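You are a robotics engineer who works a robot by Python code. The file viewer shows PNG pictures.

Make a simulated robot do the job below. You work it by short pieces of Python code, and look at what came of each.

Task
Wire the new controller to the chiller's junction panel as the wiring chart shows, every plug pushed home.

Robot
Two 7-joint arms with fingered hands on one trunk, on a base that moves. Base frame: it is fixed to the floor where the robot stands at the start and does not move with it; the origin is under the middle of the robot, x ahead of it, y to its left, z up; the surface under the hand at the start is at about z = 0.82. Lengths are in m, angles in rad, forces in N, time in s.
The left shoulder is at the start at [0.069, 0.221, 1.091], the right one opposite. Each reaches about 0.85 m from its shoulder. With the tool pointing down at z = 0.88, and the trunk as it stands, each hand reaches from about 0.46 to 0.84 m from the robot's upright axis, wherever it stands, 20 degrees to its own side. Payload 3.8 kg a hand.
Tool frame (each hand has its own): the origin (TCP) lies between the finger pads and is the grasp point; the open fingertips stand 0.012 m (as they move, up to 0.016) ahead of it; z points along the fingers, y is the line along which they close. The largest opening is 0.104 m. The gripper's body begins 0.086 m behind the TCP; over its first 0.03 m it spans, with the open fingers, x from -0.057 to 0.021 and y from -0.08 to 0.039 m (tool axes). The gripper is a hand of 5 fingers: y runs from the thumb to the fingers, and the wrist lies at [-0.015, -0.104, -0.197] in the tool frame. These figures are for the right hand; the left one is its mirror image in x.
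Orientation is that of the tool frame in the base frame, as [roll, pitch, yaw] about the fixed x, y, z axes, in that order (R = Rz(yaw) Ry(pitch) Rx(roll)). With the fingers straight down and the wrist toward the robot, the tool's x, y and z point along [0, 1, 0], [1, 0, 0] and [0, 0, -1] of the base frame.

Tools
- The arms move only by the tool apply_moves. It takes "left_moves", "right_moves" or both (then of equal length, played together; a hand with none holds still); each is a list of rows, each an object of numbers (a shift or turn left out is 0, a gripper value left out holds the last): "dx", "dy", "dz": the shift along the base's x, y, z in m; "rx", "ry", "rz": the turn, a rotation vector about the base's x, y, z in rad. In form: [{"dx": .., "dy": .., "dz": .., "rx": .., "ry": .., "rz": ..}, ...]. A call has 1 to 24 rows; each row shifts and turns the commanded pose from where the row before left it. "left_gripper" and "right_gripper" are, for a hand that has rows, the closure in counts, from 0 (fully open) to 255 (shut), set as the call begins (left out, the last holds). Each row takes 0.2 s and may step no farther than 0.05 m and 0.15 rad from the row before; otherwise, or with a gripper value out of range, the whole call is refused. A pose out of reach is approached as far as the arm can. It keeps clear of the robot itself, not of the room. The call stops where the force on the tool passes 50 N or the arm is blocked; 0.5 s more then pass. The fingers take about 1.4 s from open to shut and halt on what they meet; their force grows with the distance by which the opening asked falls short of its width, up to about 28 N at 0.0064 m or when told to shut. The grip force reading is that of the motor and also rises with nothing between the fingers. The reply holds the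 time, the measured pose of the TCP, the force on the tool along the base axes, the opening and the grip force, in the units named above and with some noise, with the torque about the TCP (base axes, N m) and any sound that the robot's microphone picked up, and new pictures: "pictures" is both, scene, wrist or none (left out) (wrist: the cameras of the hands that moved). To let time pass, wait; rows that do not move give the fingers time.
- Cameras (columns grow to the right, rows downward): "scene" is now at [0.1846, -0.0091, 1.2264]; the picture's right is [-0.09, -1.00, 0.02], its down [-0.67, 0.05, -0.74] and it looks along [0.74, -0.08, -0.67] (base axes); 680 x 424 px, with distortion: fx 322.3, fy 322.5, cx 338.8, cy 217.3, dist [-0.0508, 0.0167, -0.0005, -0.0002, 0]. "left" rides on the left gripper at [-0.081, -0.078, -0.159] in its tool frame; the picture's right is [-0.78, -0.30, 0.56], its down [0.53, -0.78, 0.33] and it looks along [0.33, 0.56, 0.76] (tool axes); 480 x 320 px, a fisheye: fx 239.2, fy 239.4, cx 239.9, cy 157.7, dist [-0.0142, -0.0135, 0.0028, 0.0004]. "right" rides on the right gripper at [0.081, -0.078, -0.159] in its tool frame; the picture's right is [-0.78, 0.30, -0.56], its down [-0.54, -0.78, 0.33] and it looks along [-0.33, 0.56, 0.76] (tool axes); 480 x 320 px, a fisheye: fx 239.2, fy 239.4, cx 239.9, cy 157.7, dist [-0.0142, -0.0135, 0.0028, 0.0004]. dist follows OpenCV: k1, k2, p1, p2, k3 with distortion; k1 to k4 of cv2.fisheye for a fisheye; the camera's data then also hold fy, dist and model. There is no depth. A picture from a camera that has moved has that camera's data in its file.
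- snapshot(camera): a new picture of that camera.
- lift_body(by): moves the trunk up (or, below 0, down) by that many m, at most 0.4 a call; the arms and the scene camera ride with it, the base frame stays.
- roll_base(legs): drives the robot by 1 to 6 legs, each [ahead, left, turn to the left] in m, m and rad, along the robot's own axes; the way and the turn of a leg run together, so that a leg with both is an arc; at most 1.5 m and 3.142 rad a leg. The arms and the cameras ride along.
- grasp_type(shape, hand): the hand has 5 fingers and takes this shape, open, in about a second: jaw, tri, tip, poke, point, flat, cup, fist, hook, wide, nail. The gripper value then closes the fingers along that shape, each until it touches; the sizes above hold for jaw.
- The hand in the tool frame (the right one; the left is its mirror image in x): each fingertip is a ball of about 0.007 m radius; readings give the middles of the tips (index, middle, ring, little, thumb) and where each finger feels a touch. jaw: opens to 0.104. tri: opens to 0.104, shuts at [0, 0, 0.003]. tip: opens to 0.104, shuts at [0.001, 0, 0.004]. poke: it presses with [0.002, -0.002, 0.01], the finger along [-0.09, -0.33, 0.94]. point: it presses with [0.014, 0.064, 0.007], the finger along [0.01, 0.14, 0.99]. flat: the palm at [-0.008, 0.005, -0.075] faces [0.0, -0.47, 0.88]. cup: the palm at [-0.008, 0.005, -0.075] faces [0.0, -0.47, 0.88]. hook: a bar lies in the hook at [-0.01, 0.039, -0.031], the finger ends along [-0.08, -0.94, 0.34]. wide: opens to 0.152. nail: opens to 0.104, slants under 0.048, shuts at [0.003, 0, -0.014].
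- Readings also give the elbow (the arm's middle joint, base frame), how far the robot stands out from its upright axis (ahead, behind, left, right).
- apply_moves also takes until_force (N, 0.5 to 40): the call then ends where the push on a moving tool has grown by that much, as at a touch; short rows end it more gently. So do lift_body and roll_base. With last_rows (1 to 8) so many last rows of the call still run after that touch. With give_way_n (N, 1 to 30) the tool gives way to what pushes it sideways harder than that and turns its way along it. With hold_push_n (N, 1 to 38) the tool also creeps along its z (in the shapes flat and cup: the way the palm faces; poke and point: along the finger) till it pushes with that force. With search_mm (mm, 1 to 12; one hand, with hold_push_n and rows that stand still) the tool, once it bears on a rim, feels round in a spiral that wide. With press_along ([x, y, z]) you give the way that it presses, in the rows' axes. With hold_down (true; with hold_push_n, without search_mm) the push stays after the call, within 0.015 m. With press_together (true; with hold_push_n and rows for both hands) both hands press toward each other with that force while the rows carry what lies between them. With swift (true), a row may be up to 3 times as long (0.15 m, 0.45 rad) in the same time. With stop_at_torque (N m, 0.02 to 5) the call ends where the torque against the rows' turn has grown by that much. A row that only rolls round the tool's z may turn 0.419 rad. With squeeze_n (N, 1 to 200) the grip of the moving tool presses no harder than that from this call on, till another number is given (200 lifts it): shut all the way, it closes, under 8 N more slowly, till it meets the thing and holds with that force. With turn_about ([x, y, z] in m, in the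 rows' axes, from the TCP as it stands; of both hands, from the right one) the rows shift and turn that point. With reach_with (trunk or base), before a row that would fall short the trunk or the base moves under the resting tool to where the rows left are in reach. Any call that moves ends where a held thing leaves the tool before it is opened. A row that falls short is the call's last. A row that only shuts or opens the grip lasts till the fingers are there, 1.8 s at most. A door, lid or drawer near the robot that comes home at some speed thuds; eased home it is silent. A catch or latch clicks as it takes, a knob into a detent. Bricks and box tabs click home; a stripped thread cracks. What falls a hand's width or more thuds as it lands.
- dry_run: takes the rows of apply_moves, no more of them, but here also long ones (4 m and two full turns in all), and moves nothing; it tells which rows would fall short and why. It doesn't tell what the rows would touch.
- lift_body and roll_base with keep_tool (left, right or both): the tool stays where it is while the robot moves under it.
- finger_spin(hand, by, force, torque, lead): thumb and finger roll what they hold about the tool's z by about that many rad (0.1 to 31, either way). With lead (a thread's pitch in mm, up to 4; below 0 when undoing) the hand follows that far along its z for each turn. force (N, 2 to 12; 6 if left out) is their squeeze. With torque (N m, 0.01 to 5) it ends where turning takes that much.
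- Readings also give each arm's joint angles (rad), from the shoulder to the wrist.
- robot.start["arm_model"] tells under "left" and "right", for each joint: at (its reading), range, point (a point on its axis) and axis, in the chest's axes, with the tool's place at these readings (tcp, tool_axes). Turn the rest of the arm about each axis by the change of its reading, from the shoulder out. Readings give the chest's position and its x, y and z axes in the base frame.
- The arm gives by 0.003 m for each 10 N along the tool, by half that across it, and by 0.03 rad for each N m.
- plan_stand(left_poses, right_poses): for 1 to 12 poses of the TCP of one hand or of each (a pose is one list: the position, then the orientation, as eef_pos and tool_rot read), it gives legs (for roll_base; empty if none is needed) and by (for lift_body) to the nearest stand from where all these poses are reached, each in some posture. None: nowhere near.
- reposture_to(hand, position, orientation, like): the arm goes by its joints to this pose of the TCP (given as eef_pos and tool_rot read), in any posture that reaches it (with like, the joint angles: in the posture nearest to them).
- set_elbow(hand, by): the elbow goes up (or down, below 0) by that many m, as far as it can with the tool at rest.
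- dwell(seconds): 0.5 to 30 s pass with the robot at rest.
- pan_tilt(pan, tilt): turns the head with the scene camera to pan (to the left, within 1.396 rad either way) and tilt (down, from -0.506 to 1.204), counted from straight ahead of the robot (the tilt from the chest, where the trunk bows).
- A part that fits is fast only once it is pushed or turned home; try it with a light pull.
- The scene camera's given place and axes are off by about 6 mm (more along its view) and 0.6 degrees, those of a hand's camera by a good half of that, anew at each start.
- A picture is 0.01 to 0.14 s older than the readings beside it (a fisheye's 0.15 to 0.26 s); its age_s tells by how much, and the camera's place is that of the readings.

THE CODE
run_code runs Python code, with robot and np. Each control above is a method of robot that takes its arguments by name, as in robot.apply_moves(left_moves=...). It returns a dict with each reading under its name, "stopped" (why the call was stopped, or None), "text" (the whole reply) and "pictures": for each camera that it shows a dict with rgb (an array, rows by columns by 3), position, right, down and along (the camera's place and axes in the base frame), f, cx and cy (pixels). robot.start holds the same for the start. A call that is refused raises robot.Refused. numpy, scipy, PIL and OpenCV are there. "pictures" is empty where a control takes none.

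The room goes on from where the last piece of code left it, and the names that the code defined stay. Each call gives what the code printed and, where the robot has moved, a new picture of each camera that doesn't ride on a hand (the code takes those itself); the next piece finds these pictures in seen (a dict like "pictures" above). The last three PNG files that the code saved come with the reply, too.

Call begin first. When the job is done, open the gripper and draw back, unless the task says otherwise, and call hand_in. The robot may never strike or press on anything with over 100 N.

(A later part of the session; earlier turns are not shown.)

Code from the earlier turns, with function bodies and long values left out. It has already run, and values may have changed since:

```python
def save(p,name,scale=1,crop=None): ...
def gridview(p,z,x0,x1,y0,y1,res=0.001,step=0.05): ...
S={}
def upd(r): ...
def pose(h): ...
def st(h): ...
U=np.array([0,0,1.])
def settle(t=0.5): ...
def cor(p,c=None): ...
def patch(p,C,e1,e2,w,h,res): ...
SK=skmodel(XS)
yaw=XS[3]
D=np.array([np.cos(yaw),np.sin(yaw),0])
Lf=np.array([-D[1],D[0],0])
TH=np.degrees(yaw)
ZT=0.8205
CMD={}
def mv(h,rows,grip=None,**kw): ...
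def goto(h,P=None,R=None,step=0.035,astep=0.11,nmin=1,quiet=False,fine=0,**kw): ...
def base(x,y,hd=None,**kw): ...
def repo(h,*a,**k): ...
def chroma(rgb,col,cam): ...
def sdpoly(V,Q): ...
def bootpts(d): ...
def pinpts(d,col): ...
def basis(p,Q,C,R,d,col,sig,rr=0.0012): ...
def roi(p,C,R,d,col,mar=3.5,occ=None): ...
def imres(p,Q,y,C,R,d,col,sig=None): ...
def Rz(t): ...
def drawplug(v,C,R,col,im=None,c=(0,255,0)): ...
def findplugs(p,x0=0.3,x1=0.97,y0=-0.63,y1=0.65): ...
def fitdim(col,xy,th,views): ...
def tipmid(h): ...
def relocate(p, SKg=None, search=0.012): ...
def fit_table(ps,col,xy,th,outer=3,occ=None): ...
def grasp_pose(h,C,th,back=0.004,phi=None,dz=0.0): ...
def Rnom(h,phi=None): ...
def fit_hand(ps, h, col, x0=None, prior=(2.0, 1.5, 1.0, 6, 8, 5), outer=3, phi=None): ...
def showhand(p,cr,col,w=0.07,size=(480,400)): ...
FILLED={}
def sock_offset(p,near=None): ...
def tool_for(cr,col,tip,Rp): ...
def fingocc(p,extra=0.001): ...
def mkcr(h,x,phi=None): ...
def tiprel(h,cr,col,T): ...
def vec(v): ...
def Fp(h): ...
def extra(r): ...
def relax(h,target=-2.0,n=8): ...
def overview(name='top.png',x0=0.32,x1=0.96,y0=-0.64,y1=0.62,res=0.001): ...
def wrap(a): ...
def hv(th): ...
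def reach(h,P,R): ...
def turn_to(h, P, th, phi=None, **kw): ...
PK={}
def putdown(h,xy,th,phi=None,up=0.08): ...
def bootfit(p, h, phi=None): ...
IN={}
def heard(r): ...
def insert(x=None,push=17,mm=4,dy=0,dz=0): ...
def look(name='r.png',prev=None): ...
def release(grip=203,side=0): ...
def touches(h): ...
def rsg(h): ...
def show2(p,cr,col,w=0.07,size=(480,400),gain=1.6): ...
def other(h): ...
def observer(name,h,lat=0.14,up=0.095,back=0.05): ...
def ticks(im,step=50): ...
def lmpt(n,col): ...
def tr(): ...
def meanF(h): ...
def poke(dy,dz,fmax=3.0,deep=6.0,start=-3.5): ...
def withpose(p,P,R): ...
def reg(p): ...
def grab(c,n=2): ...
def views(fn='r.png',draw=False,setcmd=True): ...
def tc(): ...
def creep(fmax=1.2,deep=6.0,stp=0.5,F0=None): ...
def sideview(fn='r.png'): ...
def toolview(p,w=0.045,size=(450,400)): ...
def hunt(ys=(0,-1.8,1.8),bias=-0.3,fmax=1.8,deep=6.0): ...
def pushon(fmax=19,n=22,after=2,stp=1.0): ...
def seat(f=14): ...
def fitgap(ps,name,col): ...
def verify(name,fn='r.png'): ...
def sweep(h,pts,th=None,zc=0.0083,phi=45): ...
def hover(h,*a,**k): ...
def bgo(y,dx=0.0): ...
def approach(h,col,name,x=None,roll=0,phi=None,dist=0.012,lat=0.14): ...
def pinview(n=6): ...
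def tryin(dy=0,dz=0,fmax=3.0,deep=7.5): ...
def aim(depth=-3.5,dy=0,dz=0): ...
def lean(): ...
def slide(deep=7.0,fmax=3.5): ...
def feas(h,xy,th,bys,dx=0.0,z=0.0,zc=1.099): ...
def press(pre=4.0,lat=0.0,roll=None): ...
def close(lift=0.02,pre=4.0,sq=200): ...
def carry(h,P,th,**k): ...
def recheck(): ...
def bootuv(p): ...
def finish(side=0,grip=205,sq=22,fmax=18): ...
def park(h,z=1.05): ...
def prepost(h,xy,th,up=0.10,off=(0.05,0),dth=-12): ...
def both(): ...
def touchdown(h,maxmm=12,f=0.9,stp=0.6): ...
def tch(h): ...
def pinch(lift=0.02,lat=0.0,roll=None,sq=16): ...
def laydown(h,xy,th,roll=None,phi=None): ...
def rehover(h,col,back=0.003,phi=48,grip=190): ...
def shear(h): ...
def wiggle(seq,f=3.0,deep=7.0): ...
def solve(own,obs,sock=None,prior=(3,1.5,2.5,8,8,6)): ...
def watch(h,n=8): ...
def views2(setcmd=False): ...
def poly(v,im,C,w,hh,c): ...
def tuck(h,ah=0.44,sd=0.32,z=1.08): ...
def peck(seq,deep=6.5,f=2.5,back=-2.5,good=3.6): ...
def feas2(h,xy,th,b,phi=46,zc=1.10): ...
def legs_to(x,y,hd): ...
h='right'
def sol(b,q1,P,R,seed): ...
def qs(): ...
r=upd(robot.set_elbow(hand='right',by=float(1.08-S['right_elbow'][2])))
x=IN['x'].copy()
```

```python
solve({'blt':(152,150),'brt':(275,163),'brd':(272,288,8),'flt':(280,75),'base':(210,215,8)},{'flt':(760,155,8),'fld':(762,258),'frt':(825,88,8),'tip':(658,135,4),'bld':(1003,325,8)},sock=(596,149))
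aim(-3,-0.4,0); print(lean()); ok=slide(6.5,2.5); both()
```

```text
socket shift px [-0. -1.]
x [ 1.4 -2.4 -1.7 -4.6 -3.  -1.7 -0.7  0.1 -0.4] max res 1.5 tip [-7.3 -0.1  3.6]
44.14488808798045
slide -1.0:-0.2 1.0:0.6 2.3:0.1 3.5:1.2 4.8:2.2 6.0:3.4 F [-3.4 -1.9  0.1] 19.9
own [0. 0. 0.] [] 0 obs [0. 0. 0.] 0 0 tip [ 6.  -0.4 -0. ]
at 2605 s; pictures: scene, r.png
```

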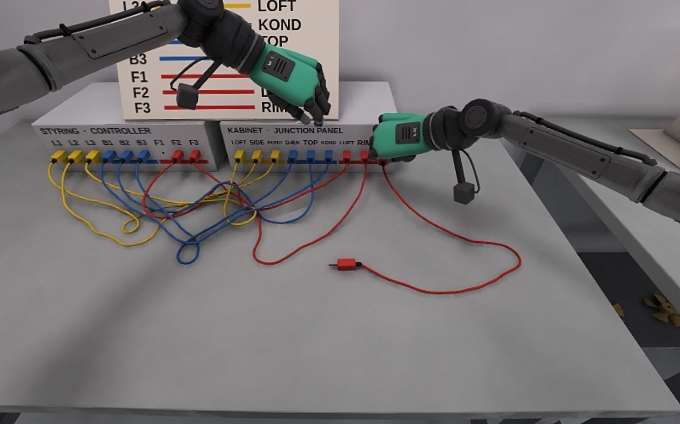

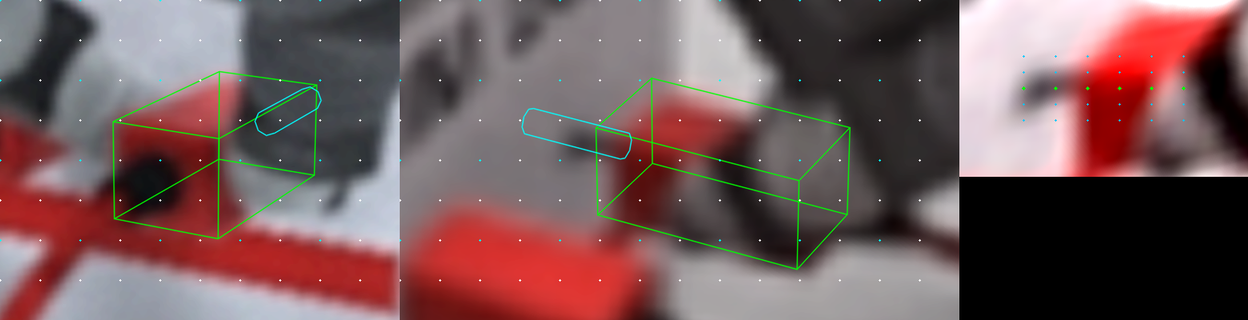

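```python
sn=finish(side=-1,sq=22,fmax=19); print(sn)
```

```text
push 7:5 8:2 9:4 10:4 11:4 12:6 13:8 14:8 15:9 16:10 17:12 18:9['heard: snap'] 19:10 20:11 cmd [20.  -2.3  0.2] meas [15.7 -0.8  0.8] [-10.6  -1.6   0.4] 0.0088 21.9
released [-0.2  0.4  0.1] [ 0.8 -0.7  0.5]
gap fit DOR [ 1.1 -4.5  0.3  6.1]
True
at 2626 s; pictures: scene, r.png
```

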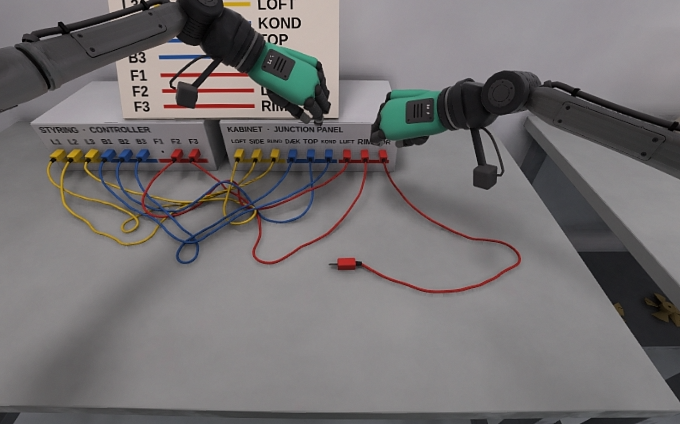

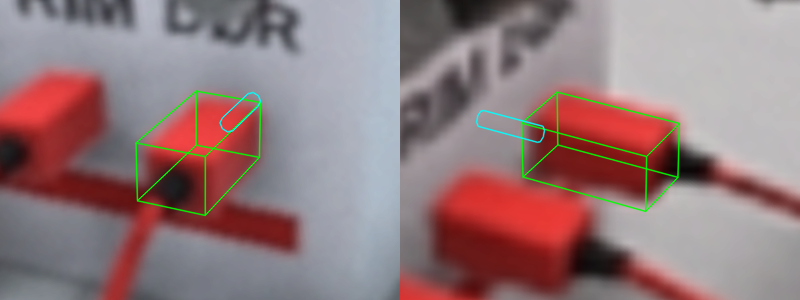

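```python
park('left'); goto('right',CMD['right'][0]-D*0.06+U*0.05); tuck('right',0.48,0.30,1.05); bgo(-0.30,dx=-0.02); psc=cor(grab('scene',2))
o=findplugs(psc,0.4,0.65,-0.4,-0.15); print(o); C,t,e=fit_table([psc],'R',o[0][1:3],85); print(C,t,e); feas('left',C[:2].round(3),round(t),(-0.3,),dx=-0.02)
h='left'; CMD.pop(h,None); turn_to(h,[0.58,-0.08,0.98],45,45); st(h)
ims=hover(h,'R',C[:2],t,scene=psc,back=0.0035,phi=47,grip=190); save(np.hstack(ims),'r.png'); print(PK['dis'],PK['dth'])
```

```text
base [0.0218, -0.3028, -0.053] None
[('R', np.float64(0.5386146245059289), np.float64(-0.24195256916996047), 506)]
[ 0.5382 -0.2424  0.8267] 89.32975458419098 0.046713478079699826
left [ 0.538 -0.242] 89 base y -0.3 dx -0.02 1 [ 1.84  0.18 -1.97  1.74  0.82 -1.91  1.36] [ 0.4  -0.07  1.1 ]
left [ 0.5812 -0.0808  0.9804] q [ 2.01  1.24 -1.67  2.28  0.82 -1.18  0.19] F [0.8, -0.2, -0.2] gap 0.0066 gf 0.0 elbow [0.2376, 0.1791, 1.1121]
scene [ 0.5382 -0.2424] 89.3 0.047 wrist [ 0.5384 -0.2411] 88.7 0.069
left [ 0.5389 -0.2469  0.8545] q [ 1.87  0.18 -1.92  1.71  0.9  -1.93  1.25] F [-0.7, 0.3, 0.3] gap 0.0234 gf 0.1 elbow [0.3977, -0.0695, 1.1106]
0.0013483260643137858 -0.6254047279650763
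at 2640 s; pictures: scene, r.png
```

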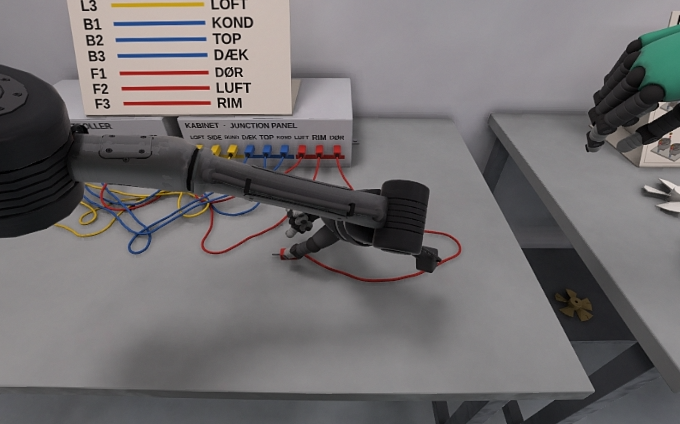

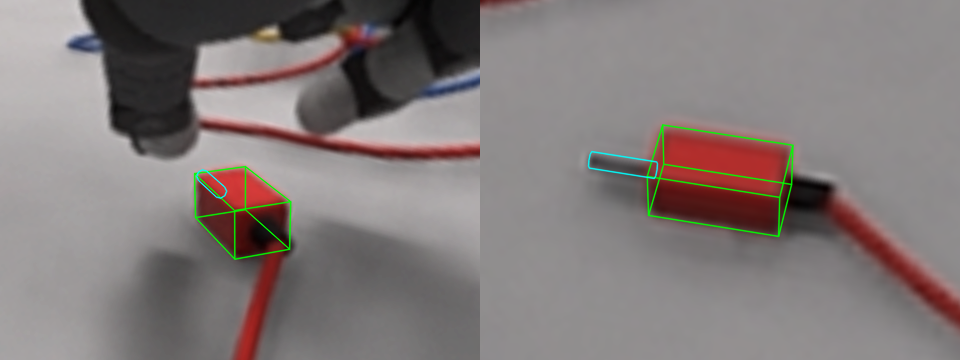

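```python
ok=pinch(sq=20); print(ok)
```

```text
touch 1.3 along -0.7 F [ 0. -1.  0.] shear [-0.4 15.6  1.6] [-0.  14.6  0.8] gap 0.0096 8.9
True
at 2656 s; pictures: scene, r2.png
```

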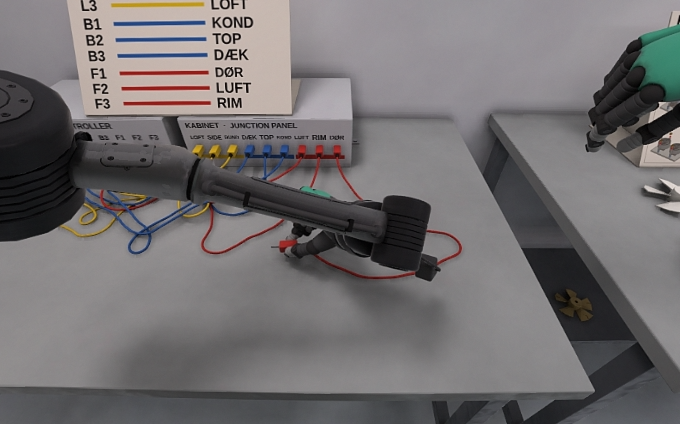

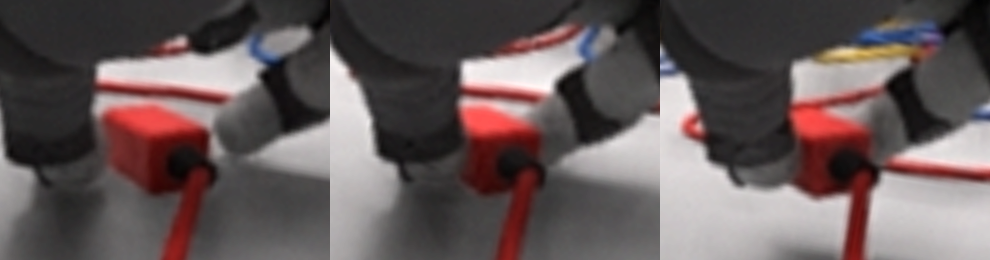

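```python
def regrip(h,col,sq=20,back=0.0035,phi=47,lat=0.0):
    P=PK['P']; R=CMD[h][1]
    goto(h,P+U*0.006,R,step=0.004,quiet=True); touchdown(h,10,f=1.2,stp=1.0); mv(h,[vec(U*0.0005),{},{}],grip=185); settle(); goto(h,CMD[h][0]+U*0.025,step=0.007,quiet=True); settle()
    rehover(h,col,back=back,phi=phi); return pinch(sq=sq,lat=lat)
ok=regrip('left','R'); print(ok)
```

```text
[ 0.5394 -0.2412  0.8267] 88.82953231707131 0.06062882172031652
touch 2.5 along -0.7 F [-0.3  0.5 -0.4] shear [ 0.1 14.9  0.1] [-0.4 14.6  0.9] gap 0.0053 20.3
True
at 2681 s; pictures: scene, r.png, r2.png
```

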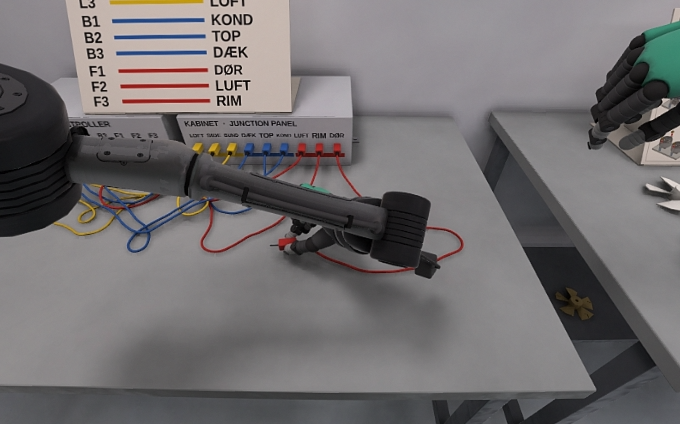

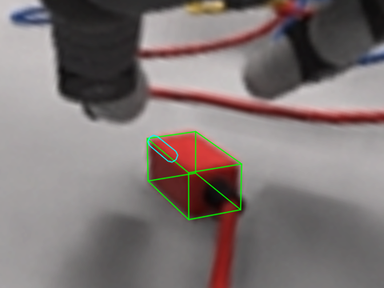

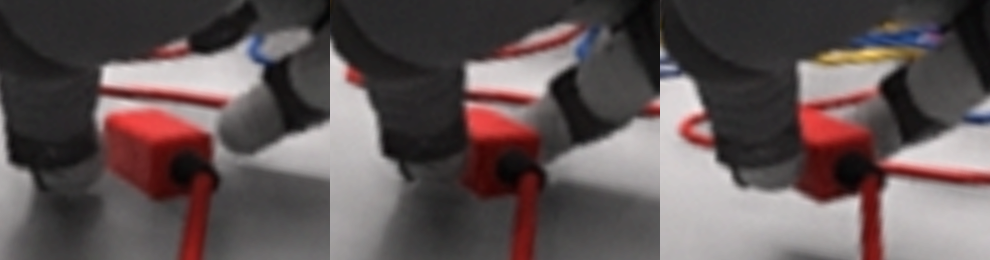

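```python
h='left'; CMD.clear()
ok=carry(h,[0.55,-0.20,0.91],80,phi=47) and carry(h,[0.58,-0.11,0.95],60,phi=47) and carry(h,[0.60,-0.04,0.96],40,phi=47)
if ok:
    base(0.06-0.049*0.10,-0.10,keep_tool='left'); ok=carry(h,[0.64,0.07,0.955],12,phi=47)
if ok:
    base(0.06+0.049*0.03,0.03,keep_tool='left'); print(shear(h),meanF(h))
    approach('left','R','F1',[PK['along']-0.3,1.5,-1.5,4,0,0],roll=0,dist=0.008,phi=47)
    IN['dip']=0.5; watch('left',3); views2(True); print(lean(),meanF(h))
```

```text
carry [ 0.5504 -0.1983  0.9098] [ 0.2 -0.1  0. ] 0.0049 None
carry [ 0.5795 -0.1106  0.9492] [ 0.4  0.1 -0.7] 0.0049 None
carry [ 0.6021 -0.038   0.9604] [-1.3  0.5 -0.1] 0.0048 None
base [0.0575, -0.1018, -0.054] None
carry [0.6413 0.0725 0.9534] [ 1.4  0.3 -0.3] 0.0047 None
base [0.0629, 0.0303, -0.057] None
[ 0.2 14.8  0.1] [0.0592 0.2232 0.04  ]
left [0.7671 0.125  0.8754] q [ 1.8   0.82 -1.81  1.47  2.06 -0.34 -1.53] F [0.1, 1.0, -0.3] gap 0.0044 gf 20.5 elbow [0.3763, 0.43, 1.084]
own [0. 0. 0.] [] 0 obs [-0.1  0.1  0. ] 1 0.0 tip [-7.6  1.8 -1.1]
thumb x -4.6 -2.7 3.9 gf 19.7 gap 0.0045 [-2.5 15.9 -0.9]
own [0. 0. 0.] [] 0 obs [-0.1  0.1  0. ] 1 0.0 tip [-7.7  1.8 -1.2]
47.1296163890527 [ 0.0882 -0.1659  0.25  ]
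at 2724 s; pictures: scene, r.png
```

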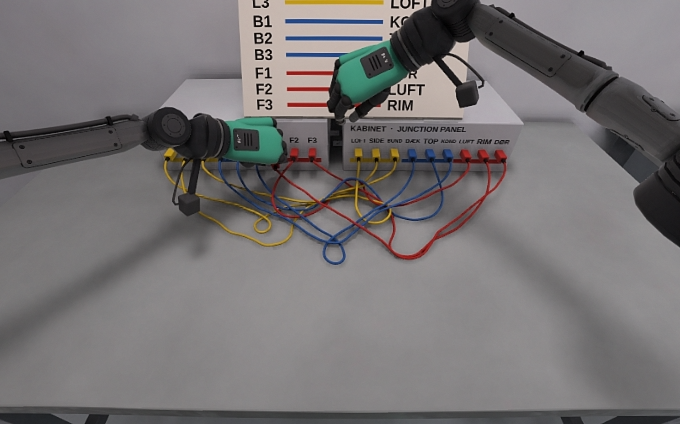

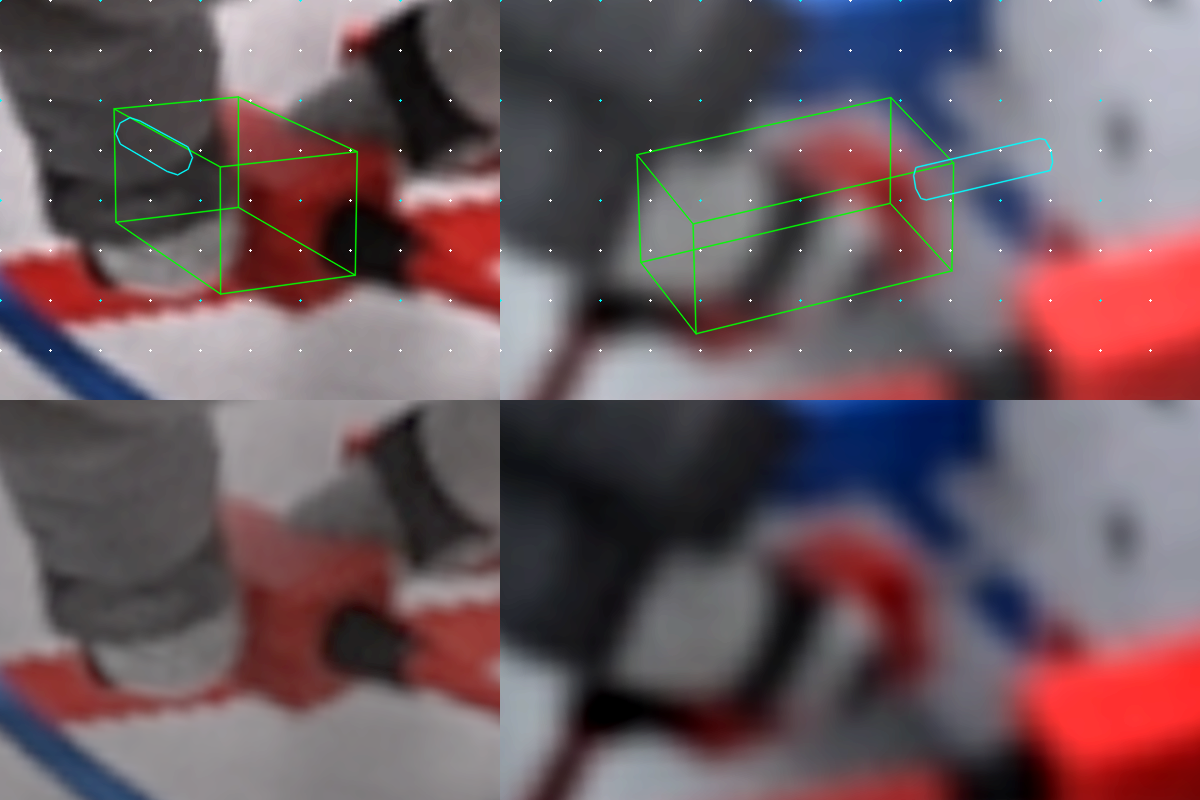

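```python
mv('left',[{},{}],grip=255,squeeze_n=15); watch('left',10); views2(True)
```

```text
thumb x 1.5 1.5 -1.6 -1.6 -1.6 -1.6 -1.6 -1.6 -1.6 -1.6 gf 15.3 gap 0.0044 [-0.4 15.1 -0.6]
own [0. 0. 0.] [] 0 obs [-0.1 -0.1 -0.2] 1 0.0 tip [-7.6  1.8 -1. ]
at 2730 s; pictures: scene, r.png
```

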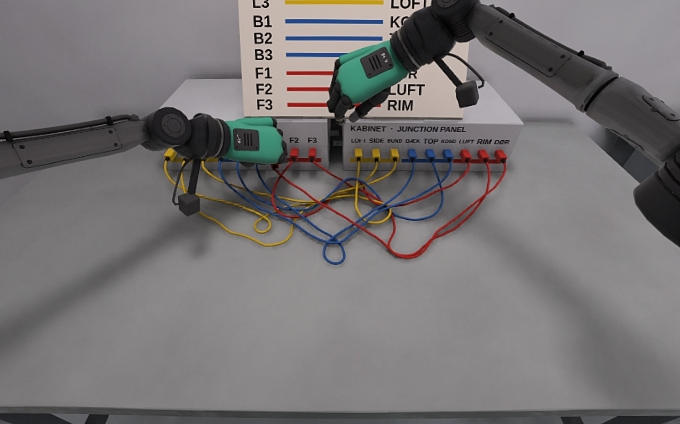

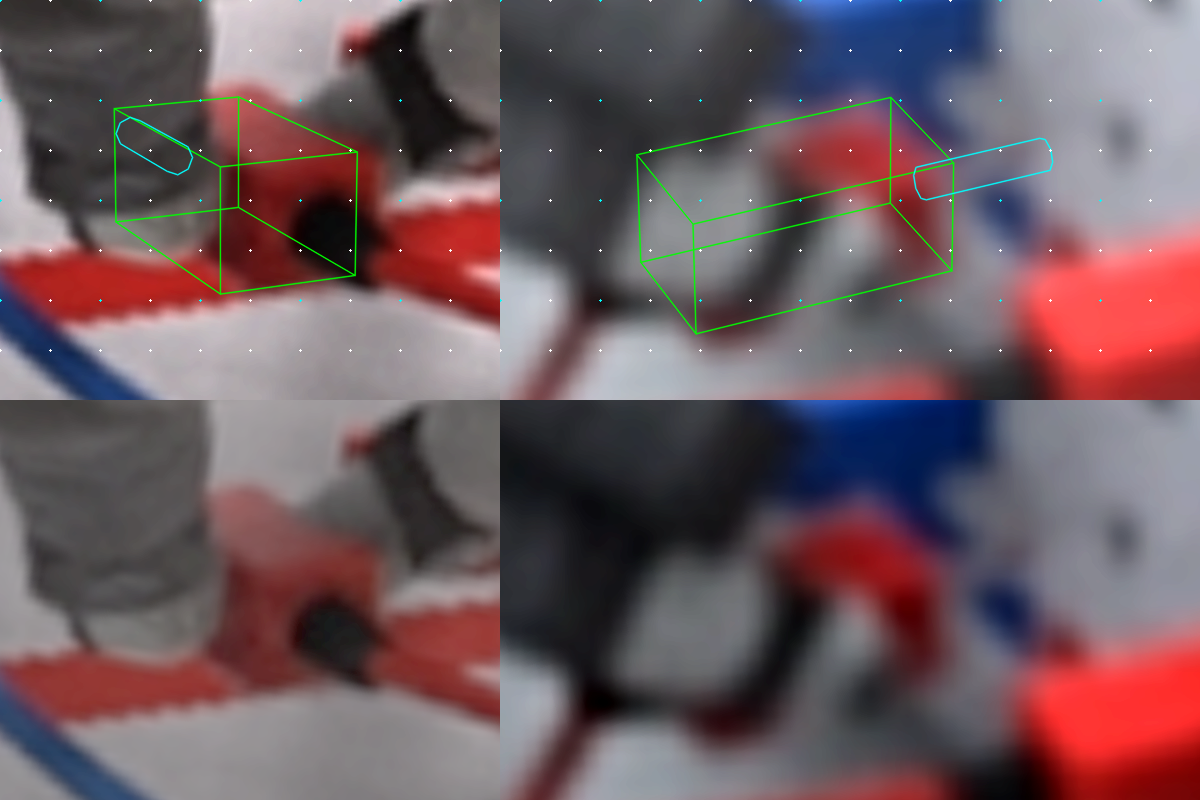

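```python
solve({'blt':(253,172),'brt':(378,150),'bld':(250,298),'brd':(378,272,9),'frt':(248,85),'base':(320,225,8)},{'flt':(868,100,9),'frt':(940,178,8),'frd':(935,282,8),'brd':(718,348,9)},sock=(1120,137))
aim(-5); print(lean()); watch('left',3); views2(True)
```

```text
socket shift px [-1.  0.]
x [-2.4 -0.2 -1.1  2.7 -2.5  2.9 -0.5 -0.2 -0.6] max res 2.3 tip [-9.4  1.5  0.2]
44.0196482021195
thumb x -1.6 -1.6 -1.6 gf 15.4 gap 0.0044 [-1.1 15.6  0. ]
own [0. 0. 0.] [] 0 obs [0. 0. 0.] 0 0 tip [-5.3  0.1  0.3]
at 2733 s; pictures: scene, r.png
```

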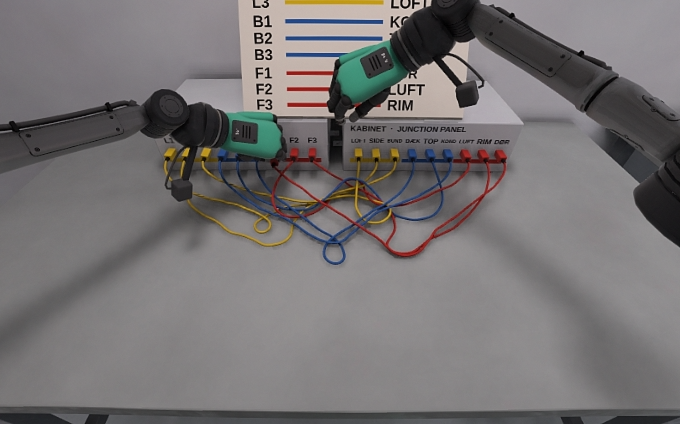

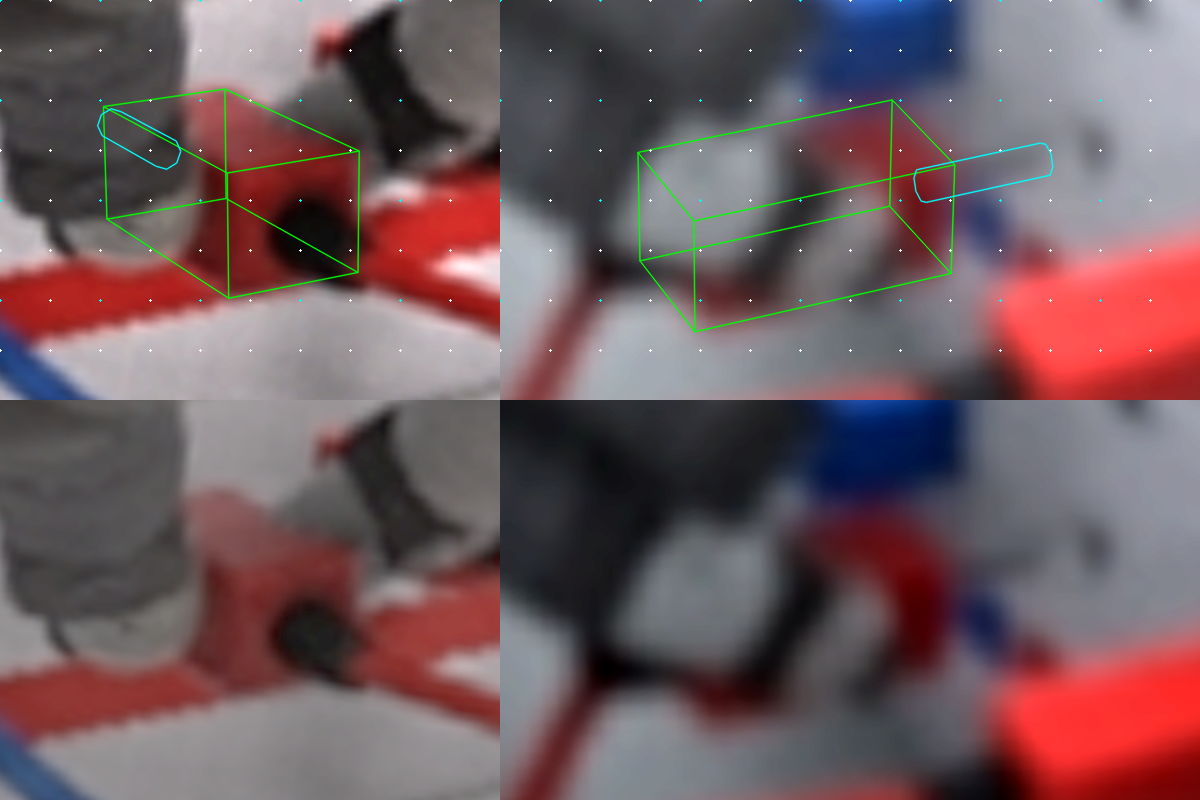

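```python
solve({'blt':(228,172),'brt':(358,150),'bld':(226,298),'brd':(358,272,9),'frt':(224,88),'base':(298,226,8)},{'flt':(895,100,9),'frt':(950,172,8),'frd':(942,272,8),'brd':(705,325,9),'tip':(1042,155,6)},sock=(1097,147))
aim(-3,-0.5,0); ok=slide(6.5,2.5); both()
```

```text
socket shift px [-6.  4.]
x [-3.   0.  -0.8  3.1 -2.7  2.7 -0.2 -0.2 -0.4] max res 1.1 tip [-6.   0.1  0.4]
slide -1.0:-0.2 1.0:0.0 2.3:0.5 3.5:1.2 4.8:1.8 6.0:3.7 F [-3.7  1.3 -0. ] 15.3
own [0. 0. 0.] [] 0 obs [0. 0. 0.] 0 0 tip [ 6.  -0.5  0. ]
at 2742 s; pictures: scene, r.png
```

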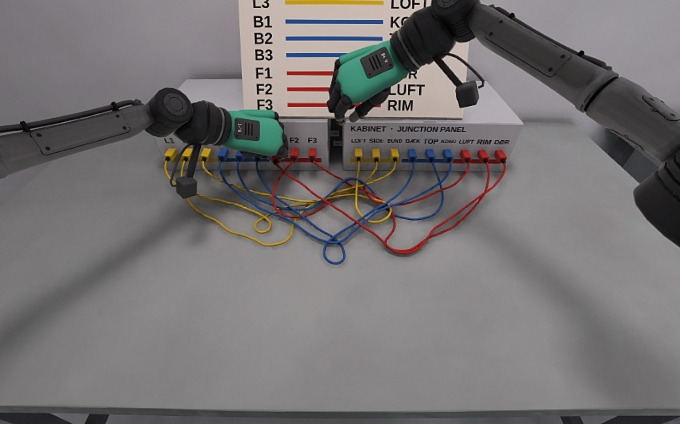

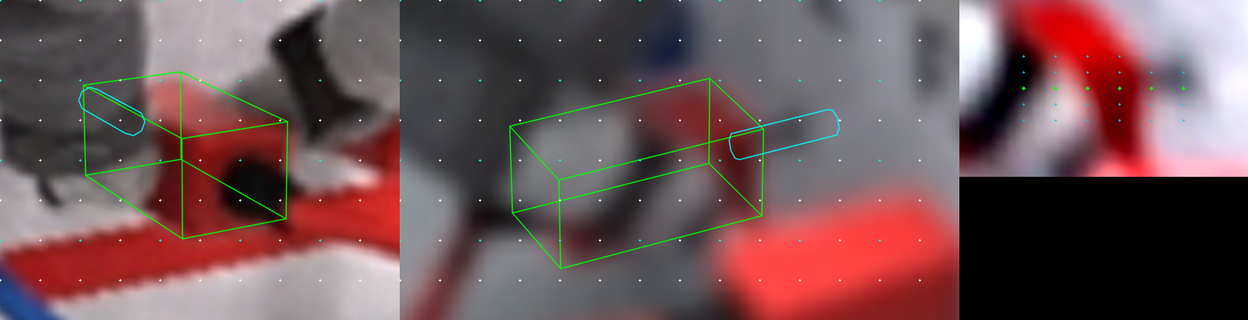

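```python
sn=finish(side=0,grip=209,sq=20,fmax=19); print(sn)
```

```text
push 7:4 8:4 9:5 10:6 11:7 12:8 13:9 14:10 15:12 16:12 17:13 18:10['heard: snap'] 19:12 20:14 cmd [20.   0.6 -0.3] meas [15.9 -1.1  1.1] [-13.5   0.6  -1.2] 0.0058 19.9
released [-0.  -3.4  1.9] [ 0.7 -0.7  0.4]
gap fit F1 [-0.4  5.1  2.  -0.1]
True
at 2761 s; pictures: scene, r.png
```

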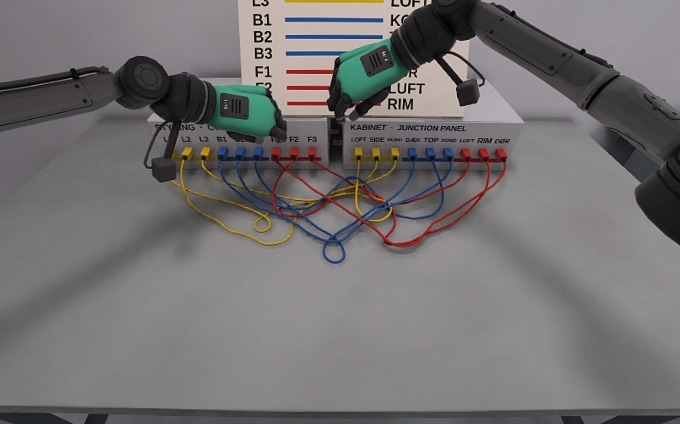

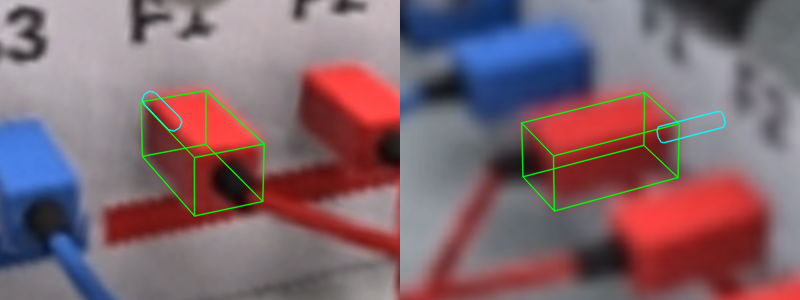

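```python
park('right'); h='left'; CMD.pop(h,None); rows=[]
def strip(p,j0,j1,res=0.0002):
    C=(SK[j0]+SK[j1])/2+U*0.0063-D*0.018; w=np.linalg.norm(SK[j0]-SK[j1])/2+0.02
    im,X,ok=patch(p,C,-Lf,-D,w,0.03,res); im=np.clip(im*(215/np.percentile(im,97)),0,255).astype(np.uint8).copy()
    al=(X[:,0]-SK[j0])@D
    for a in (0,-0.0277):
        v=int(np.argmin(np.abs(al-a))); im[v,::4]=(0,255,0)
    return im
for (j0,j1),by in (((0,4),0.12),((4,8),0.0)):
    goto(h,pose(h)[0]*[0,1,0]+[0.68,0,1.0]); bgo(by); c=(SK[j0]+SK[j1])/2
    turn_to(h,c-D*0.055-Lf*0.10+U*0.085,TH,10,grip=235); settle(); rows.append(strip(cor(grab(h,4)),j0,j1))
save(np.vstack(rows),'r.png')
```

```text
goto right stopped: None err [-0.0025  0.0012 -0.0042] 0.006 F [-0.7, -0.6, 0.6]
base [0.0625, 0.1252, -0.053] None
base [0.0594, -0.002, -0.049] None
at 2774 s; pictures: scene, r.png
```

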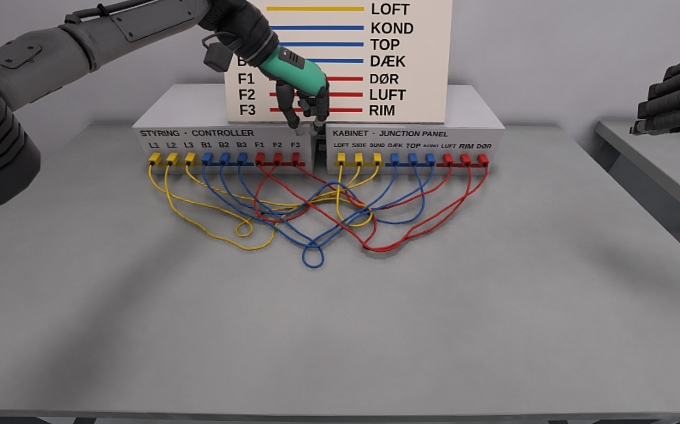

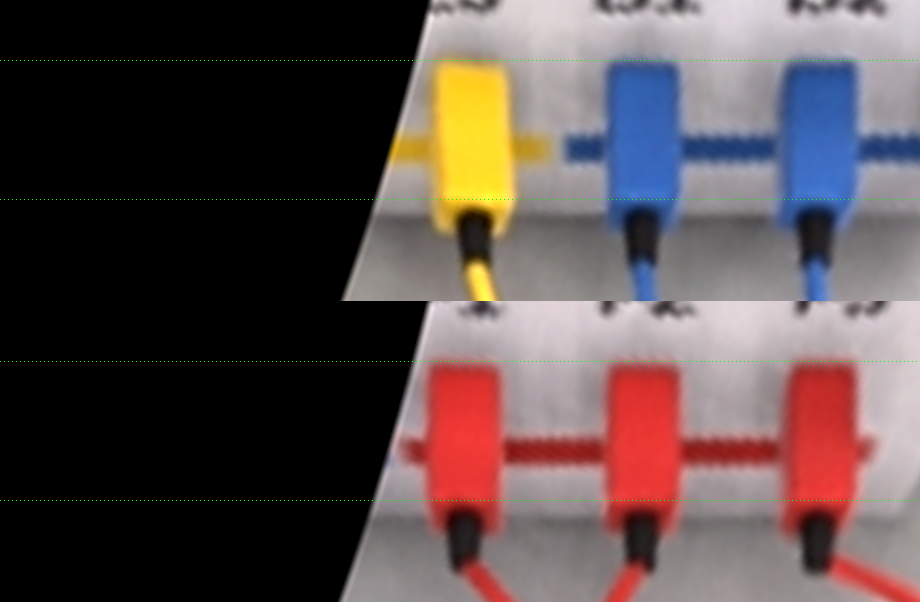

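```python
rows=[]
for (j0,j1),by in (((0,4),0.17),((4,8),0.03),((9,13),-0.2),((13,17),-0.30)):
    goto(h,pose(h)[0]*[0,1,0]+[0.68,0,1.0])
    if by<-0.25: tuck('right',0.48,0.30,1.05)
    bgo(by); c=(SK[j0]+SK[j1])/2
    turn_to(h,c-D*0.06+Lf*0.0+U*0.09,TH,10,grip=235); settle(); rows.append(strip(cor(grab(h,4)),j0,j1))
save(np.vstack(rows),'r.png',0.9)
```

```text
base [0.075, 0.1714, -0.056] None
base [0.0564, 0.0289, -0.051] None
goto left stopped: None err [ 0.      0.003  -0.0035] 0.005 F [0.3, 0.5, -0.6]
base [0.0521, -0.1993, -0.054] None
base [0.0453, -0.3025, -0.049] None
at 2794 s; pictures: scene, r.png
```

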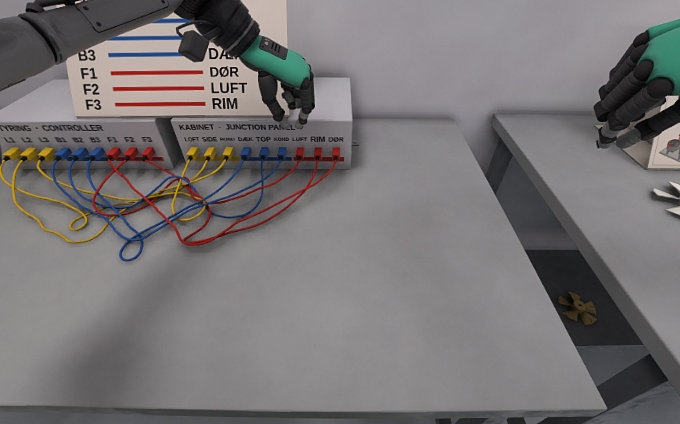

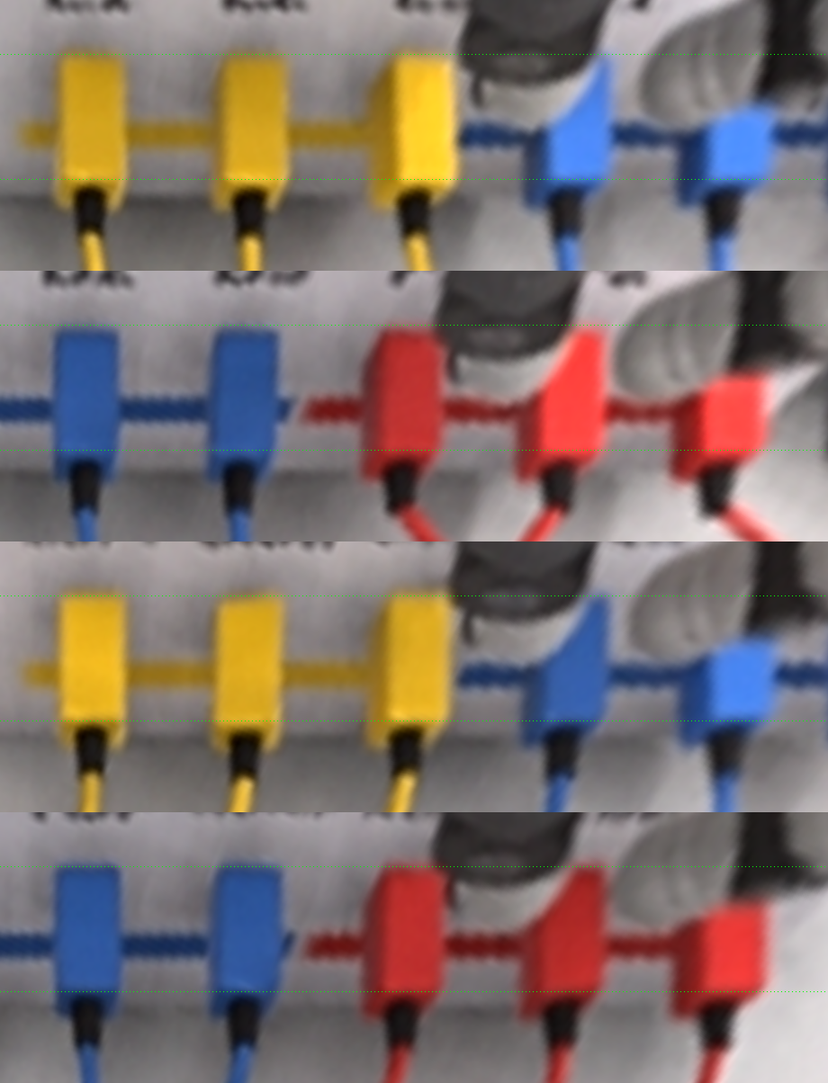

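```python
goto('left',pose('left')[0]*[0,1,0]+[0.66,0,1.02]); park('left'); bgo(0.0,dx=-0.04); park('right'); park('left')
for hh in ('left','right'): mv(hh,[{},{}],grip=0)
settle(); upd(robot.dwell(seconds=3))
r=upd(robot.pan_tilt(pan=0,tilt=0.25)); p=cor(grab('scene',3)); save(np.clip(p['rgb'][20:340,130:550]*1.15,0,255).astype(np.uint8),'r.png',3)
r=upd(robot.pan_tilt(pan=0,tilt=0.55)); p=cor(grab('scene',4)); save(gridview(p,ZT+0.01,0.50,0.92,-0.42,0.44,0.0006),'top.png')
print(S['left_finger_gap'],S['right_finger_gap'],pose('left')[0],pose('right')[0],Fp('left'),Fp('right'),sorted(FILLED))
```

```text
base [0.0211, -0.0045, -0.047] None
0.0971 0.099 [0.567  0.3484 1.049 ] [ 0.5328 -0.4113  1.0514] [-0.4  0.2  0.3] [-1.   0.1  0.2] ['B1', 'B2', 'B3', 'BUND', 'DAEK', 'DOR', 'F1', 'F2', 'F3', 'KOND', 'L1', 'L2', 'L3', 'LOFT', 'LUFT', 'RIM', 'SIDE', 'TOP']
at 2825 s; pictures: scene, r.png, top.png
```

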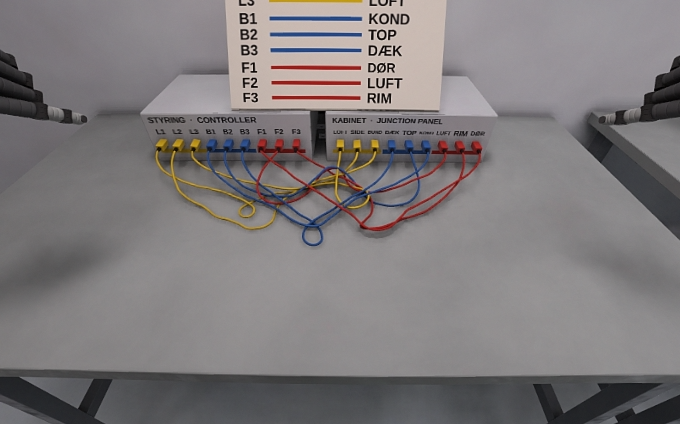

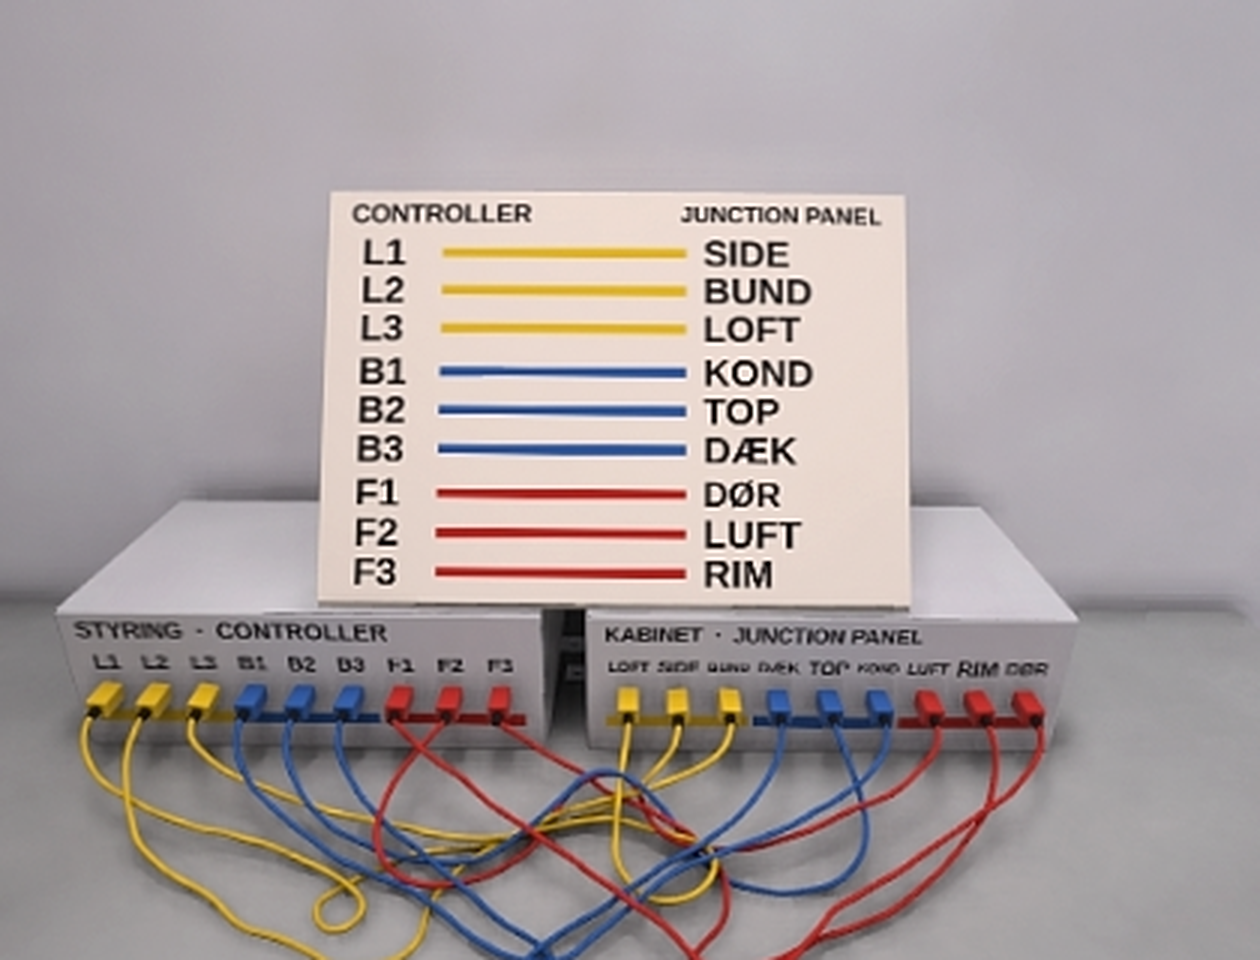

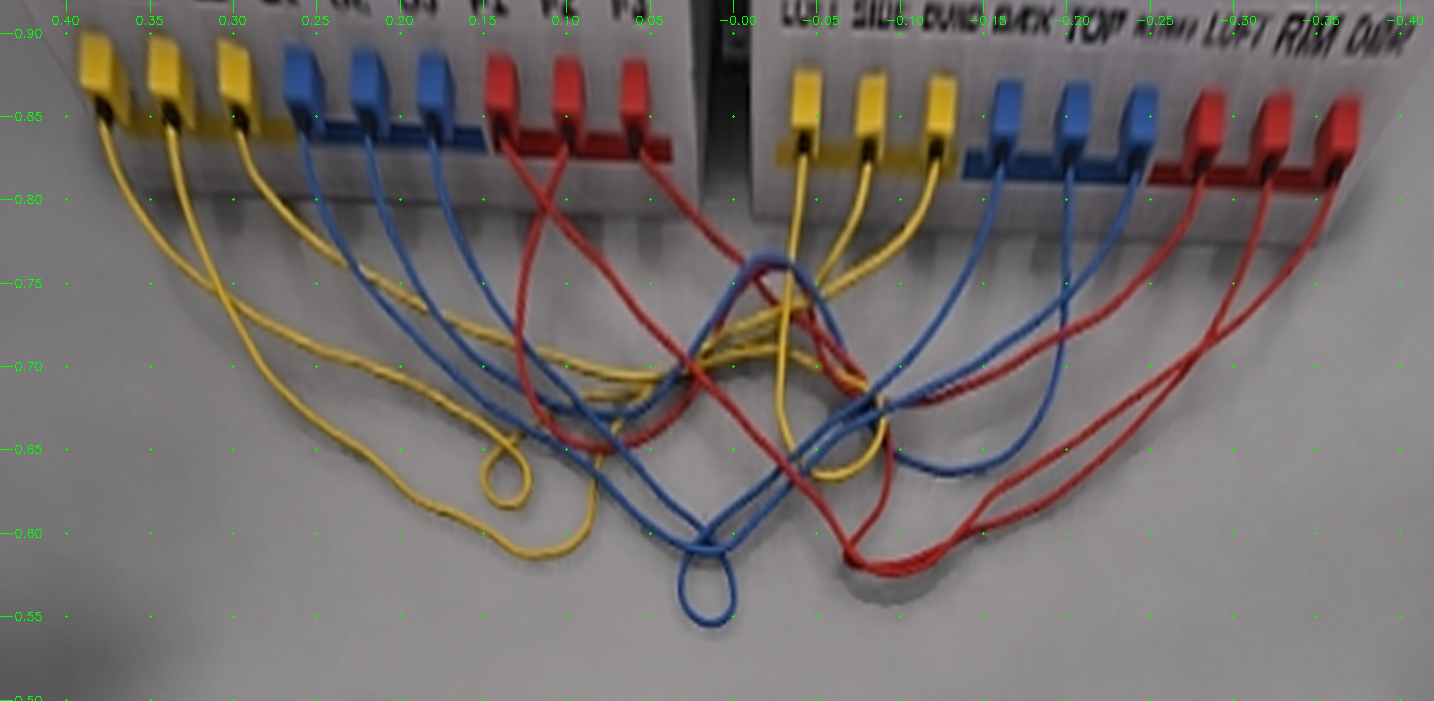

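Request:
hand_in()

```text
Handed in.
```

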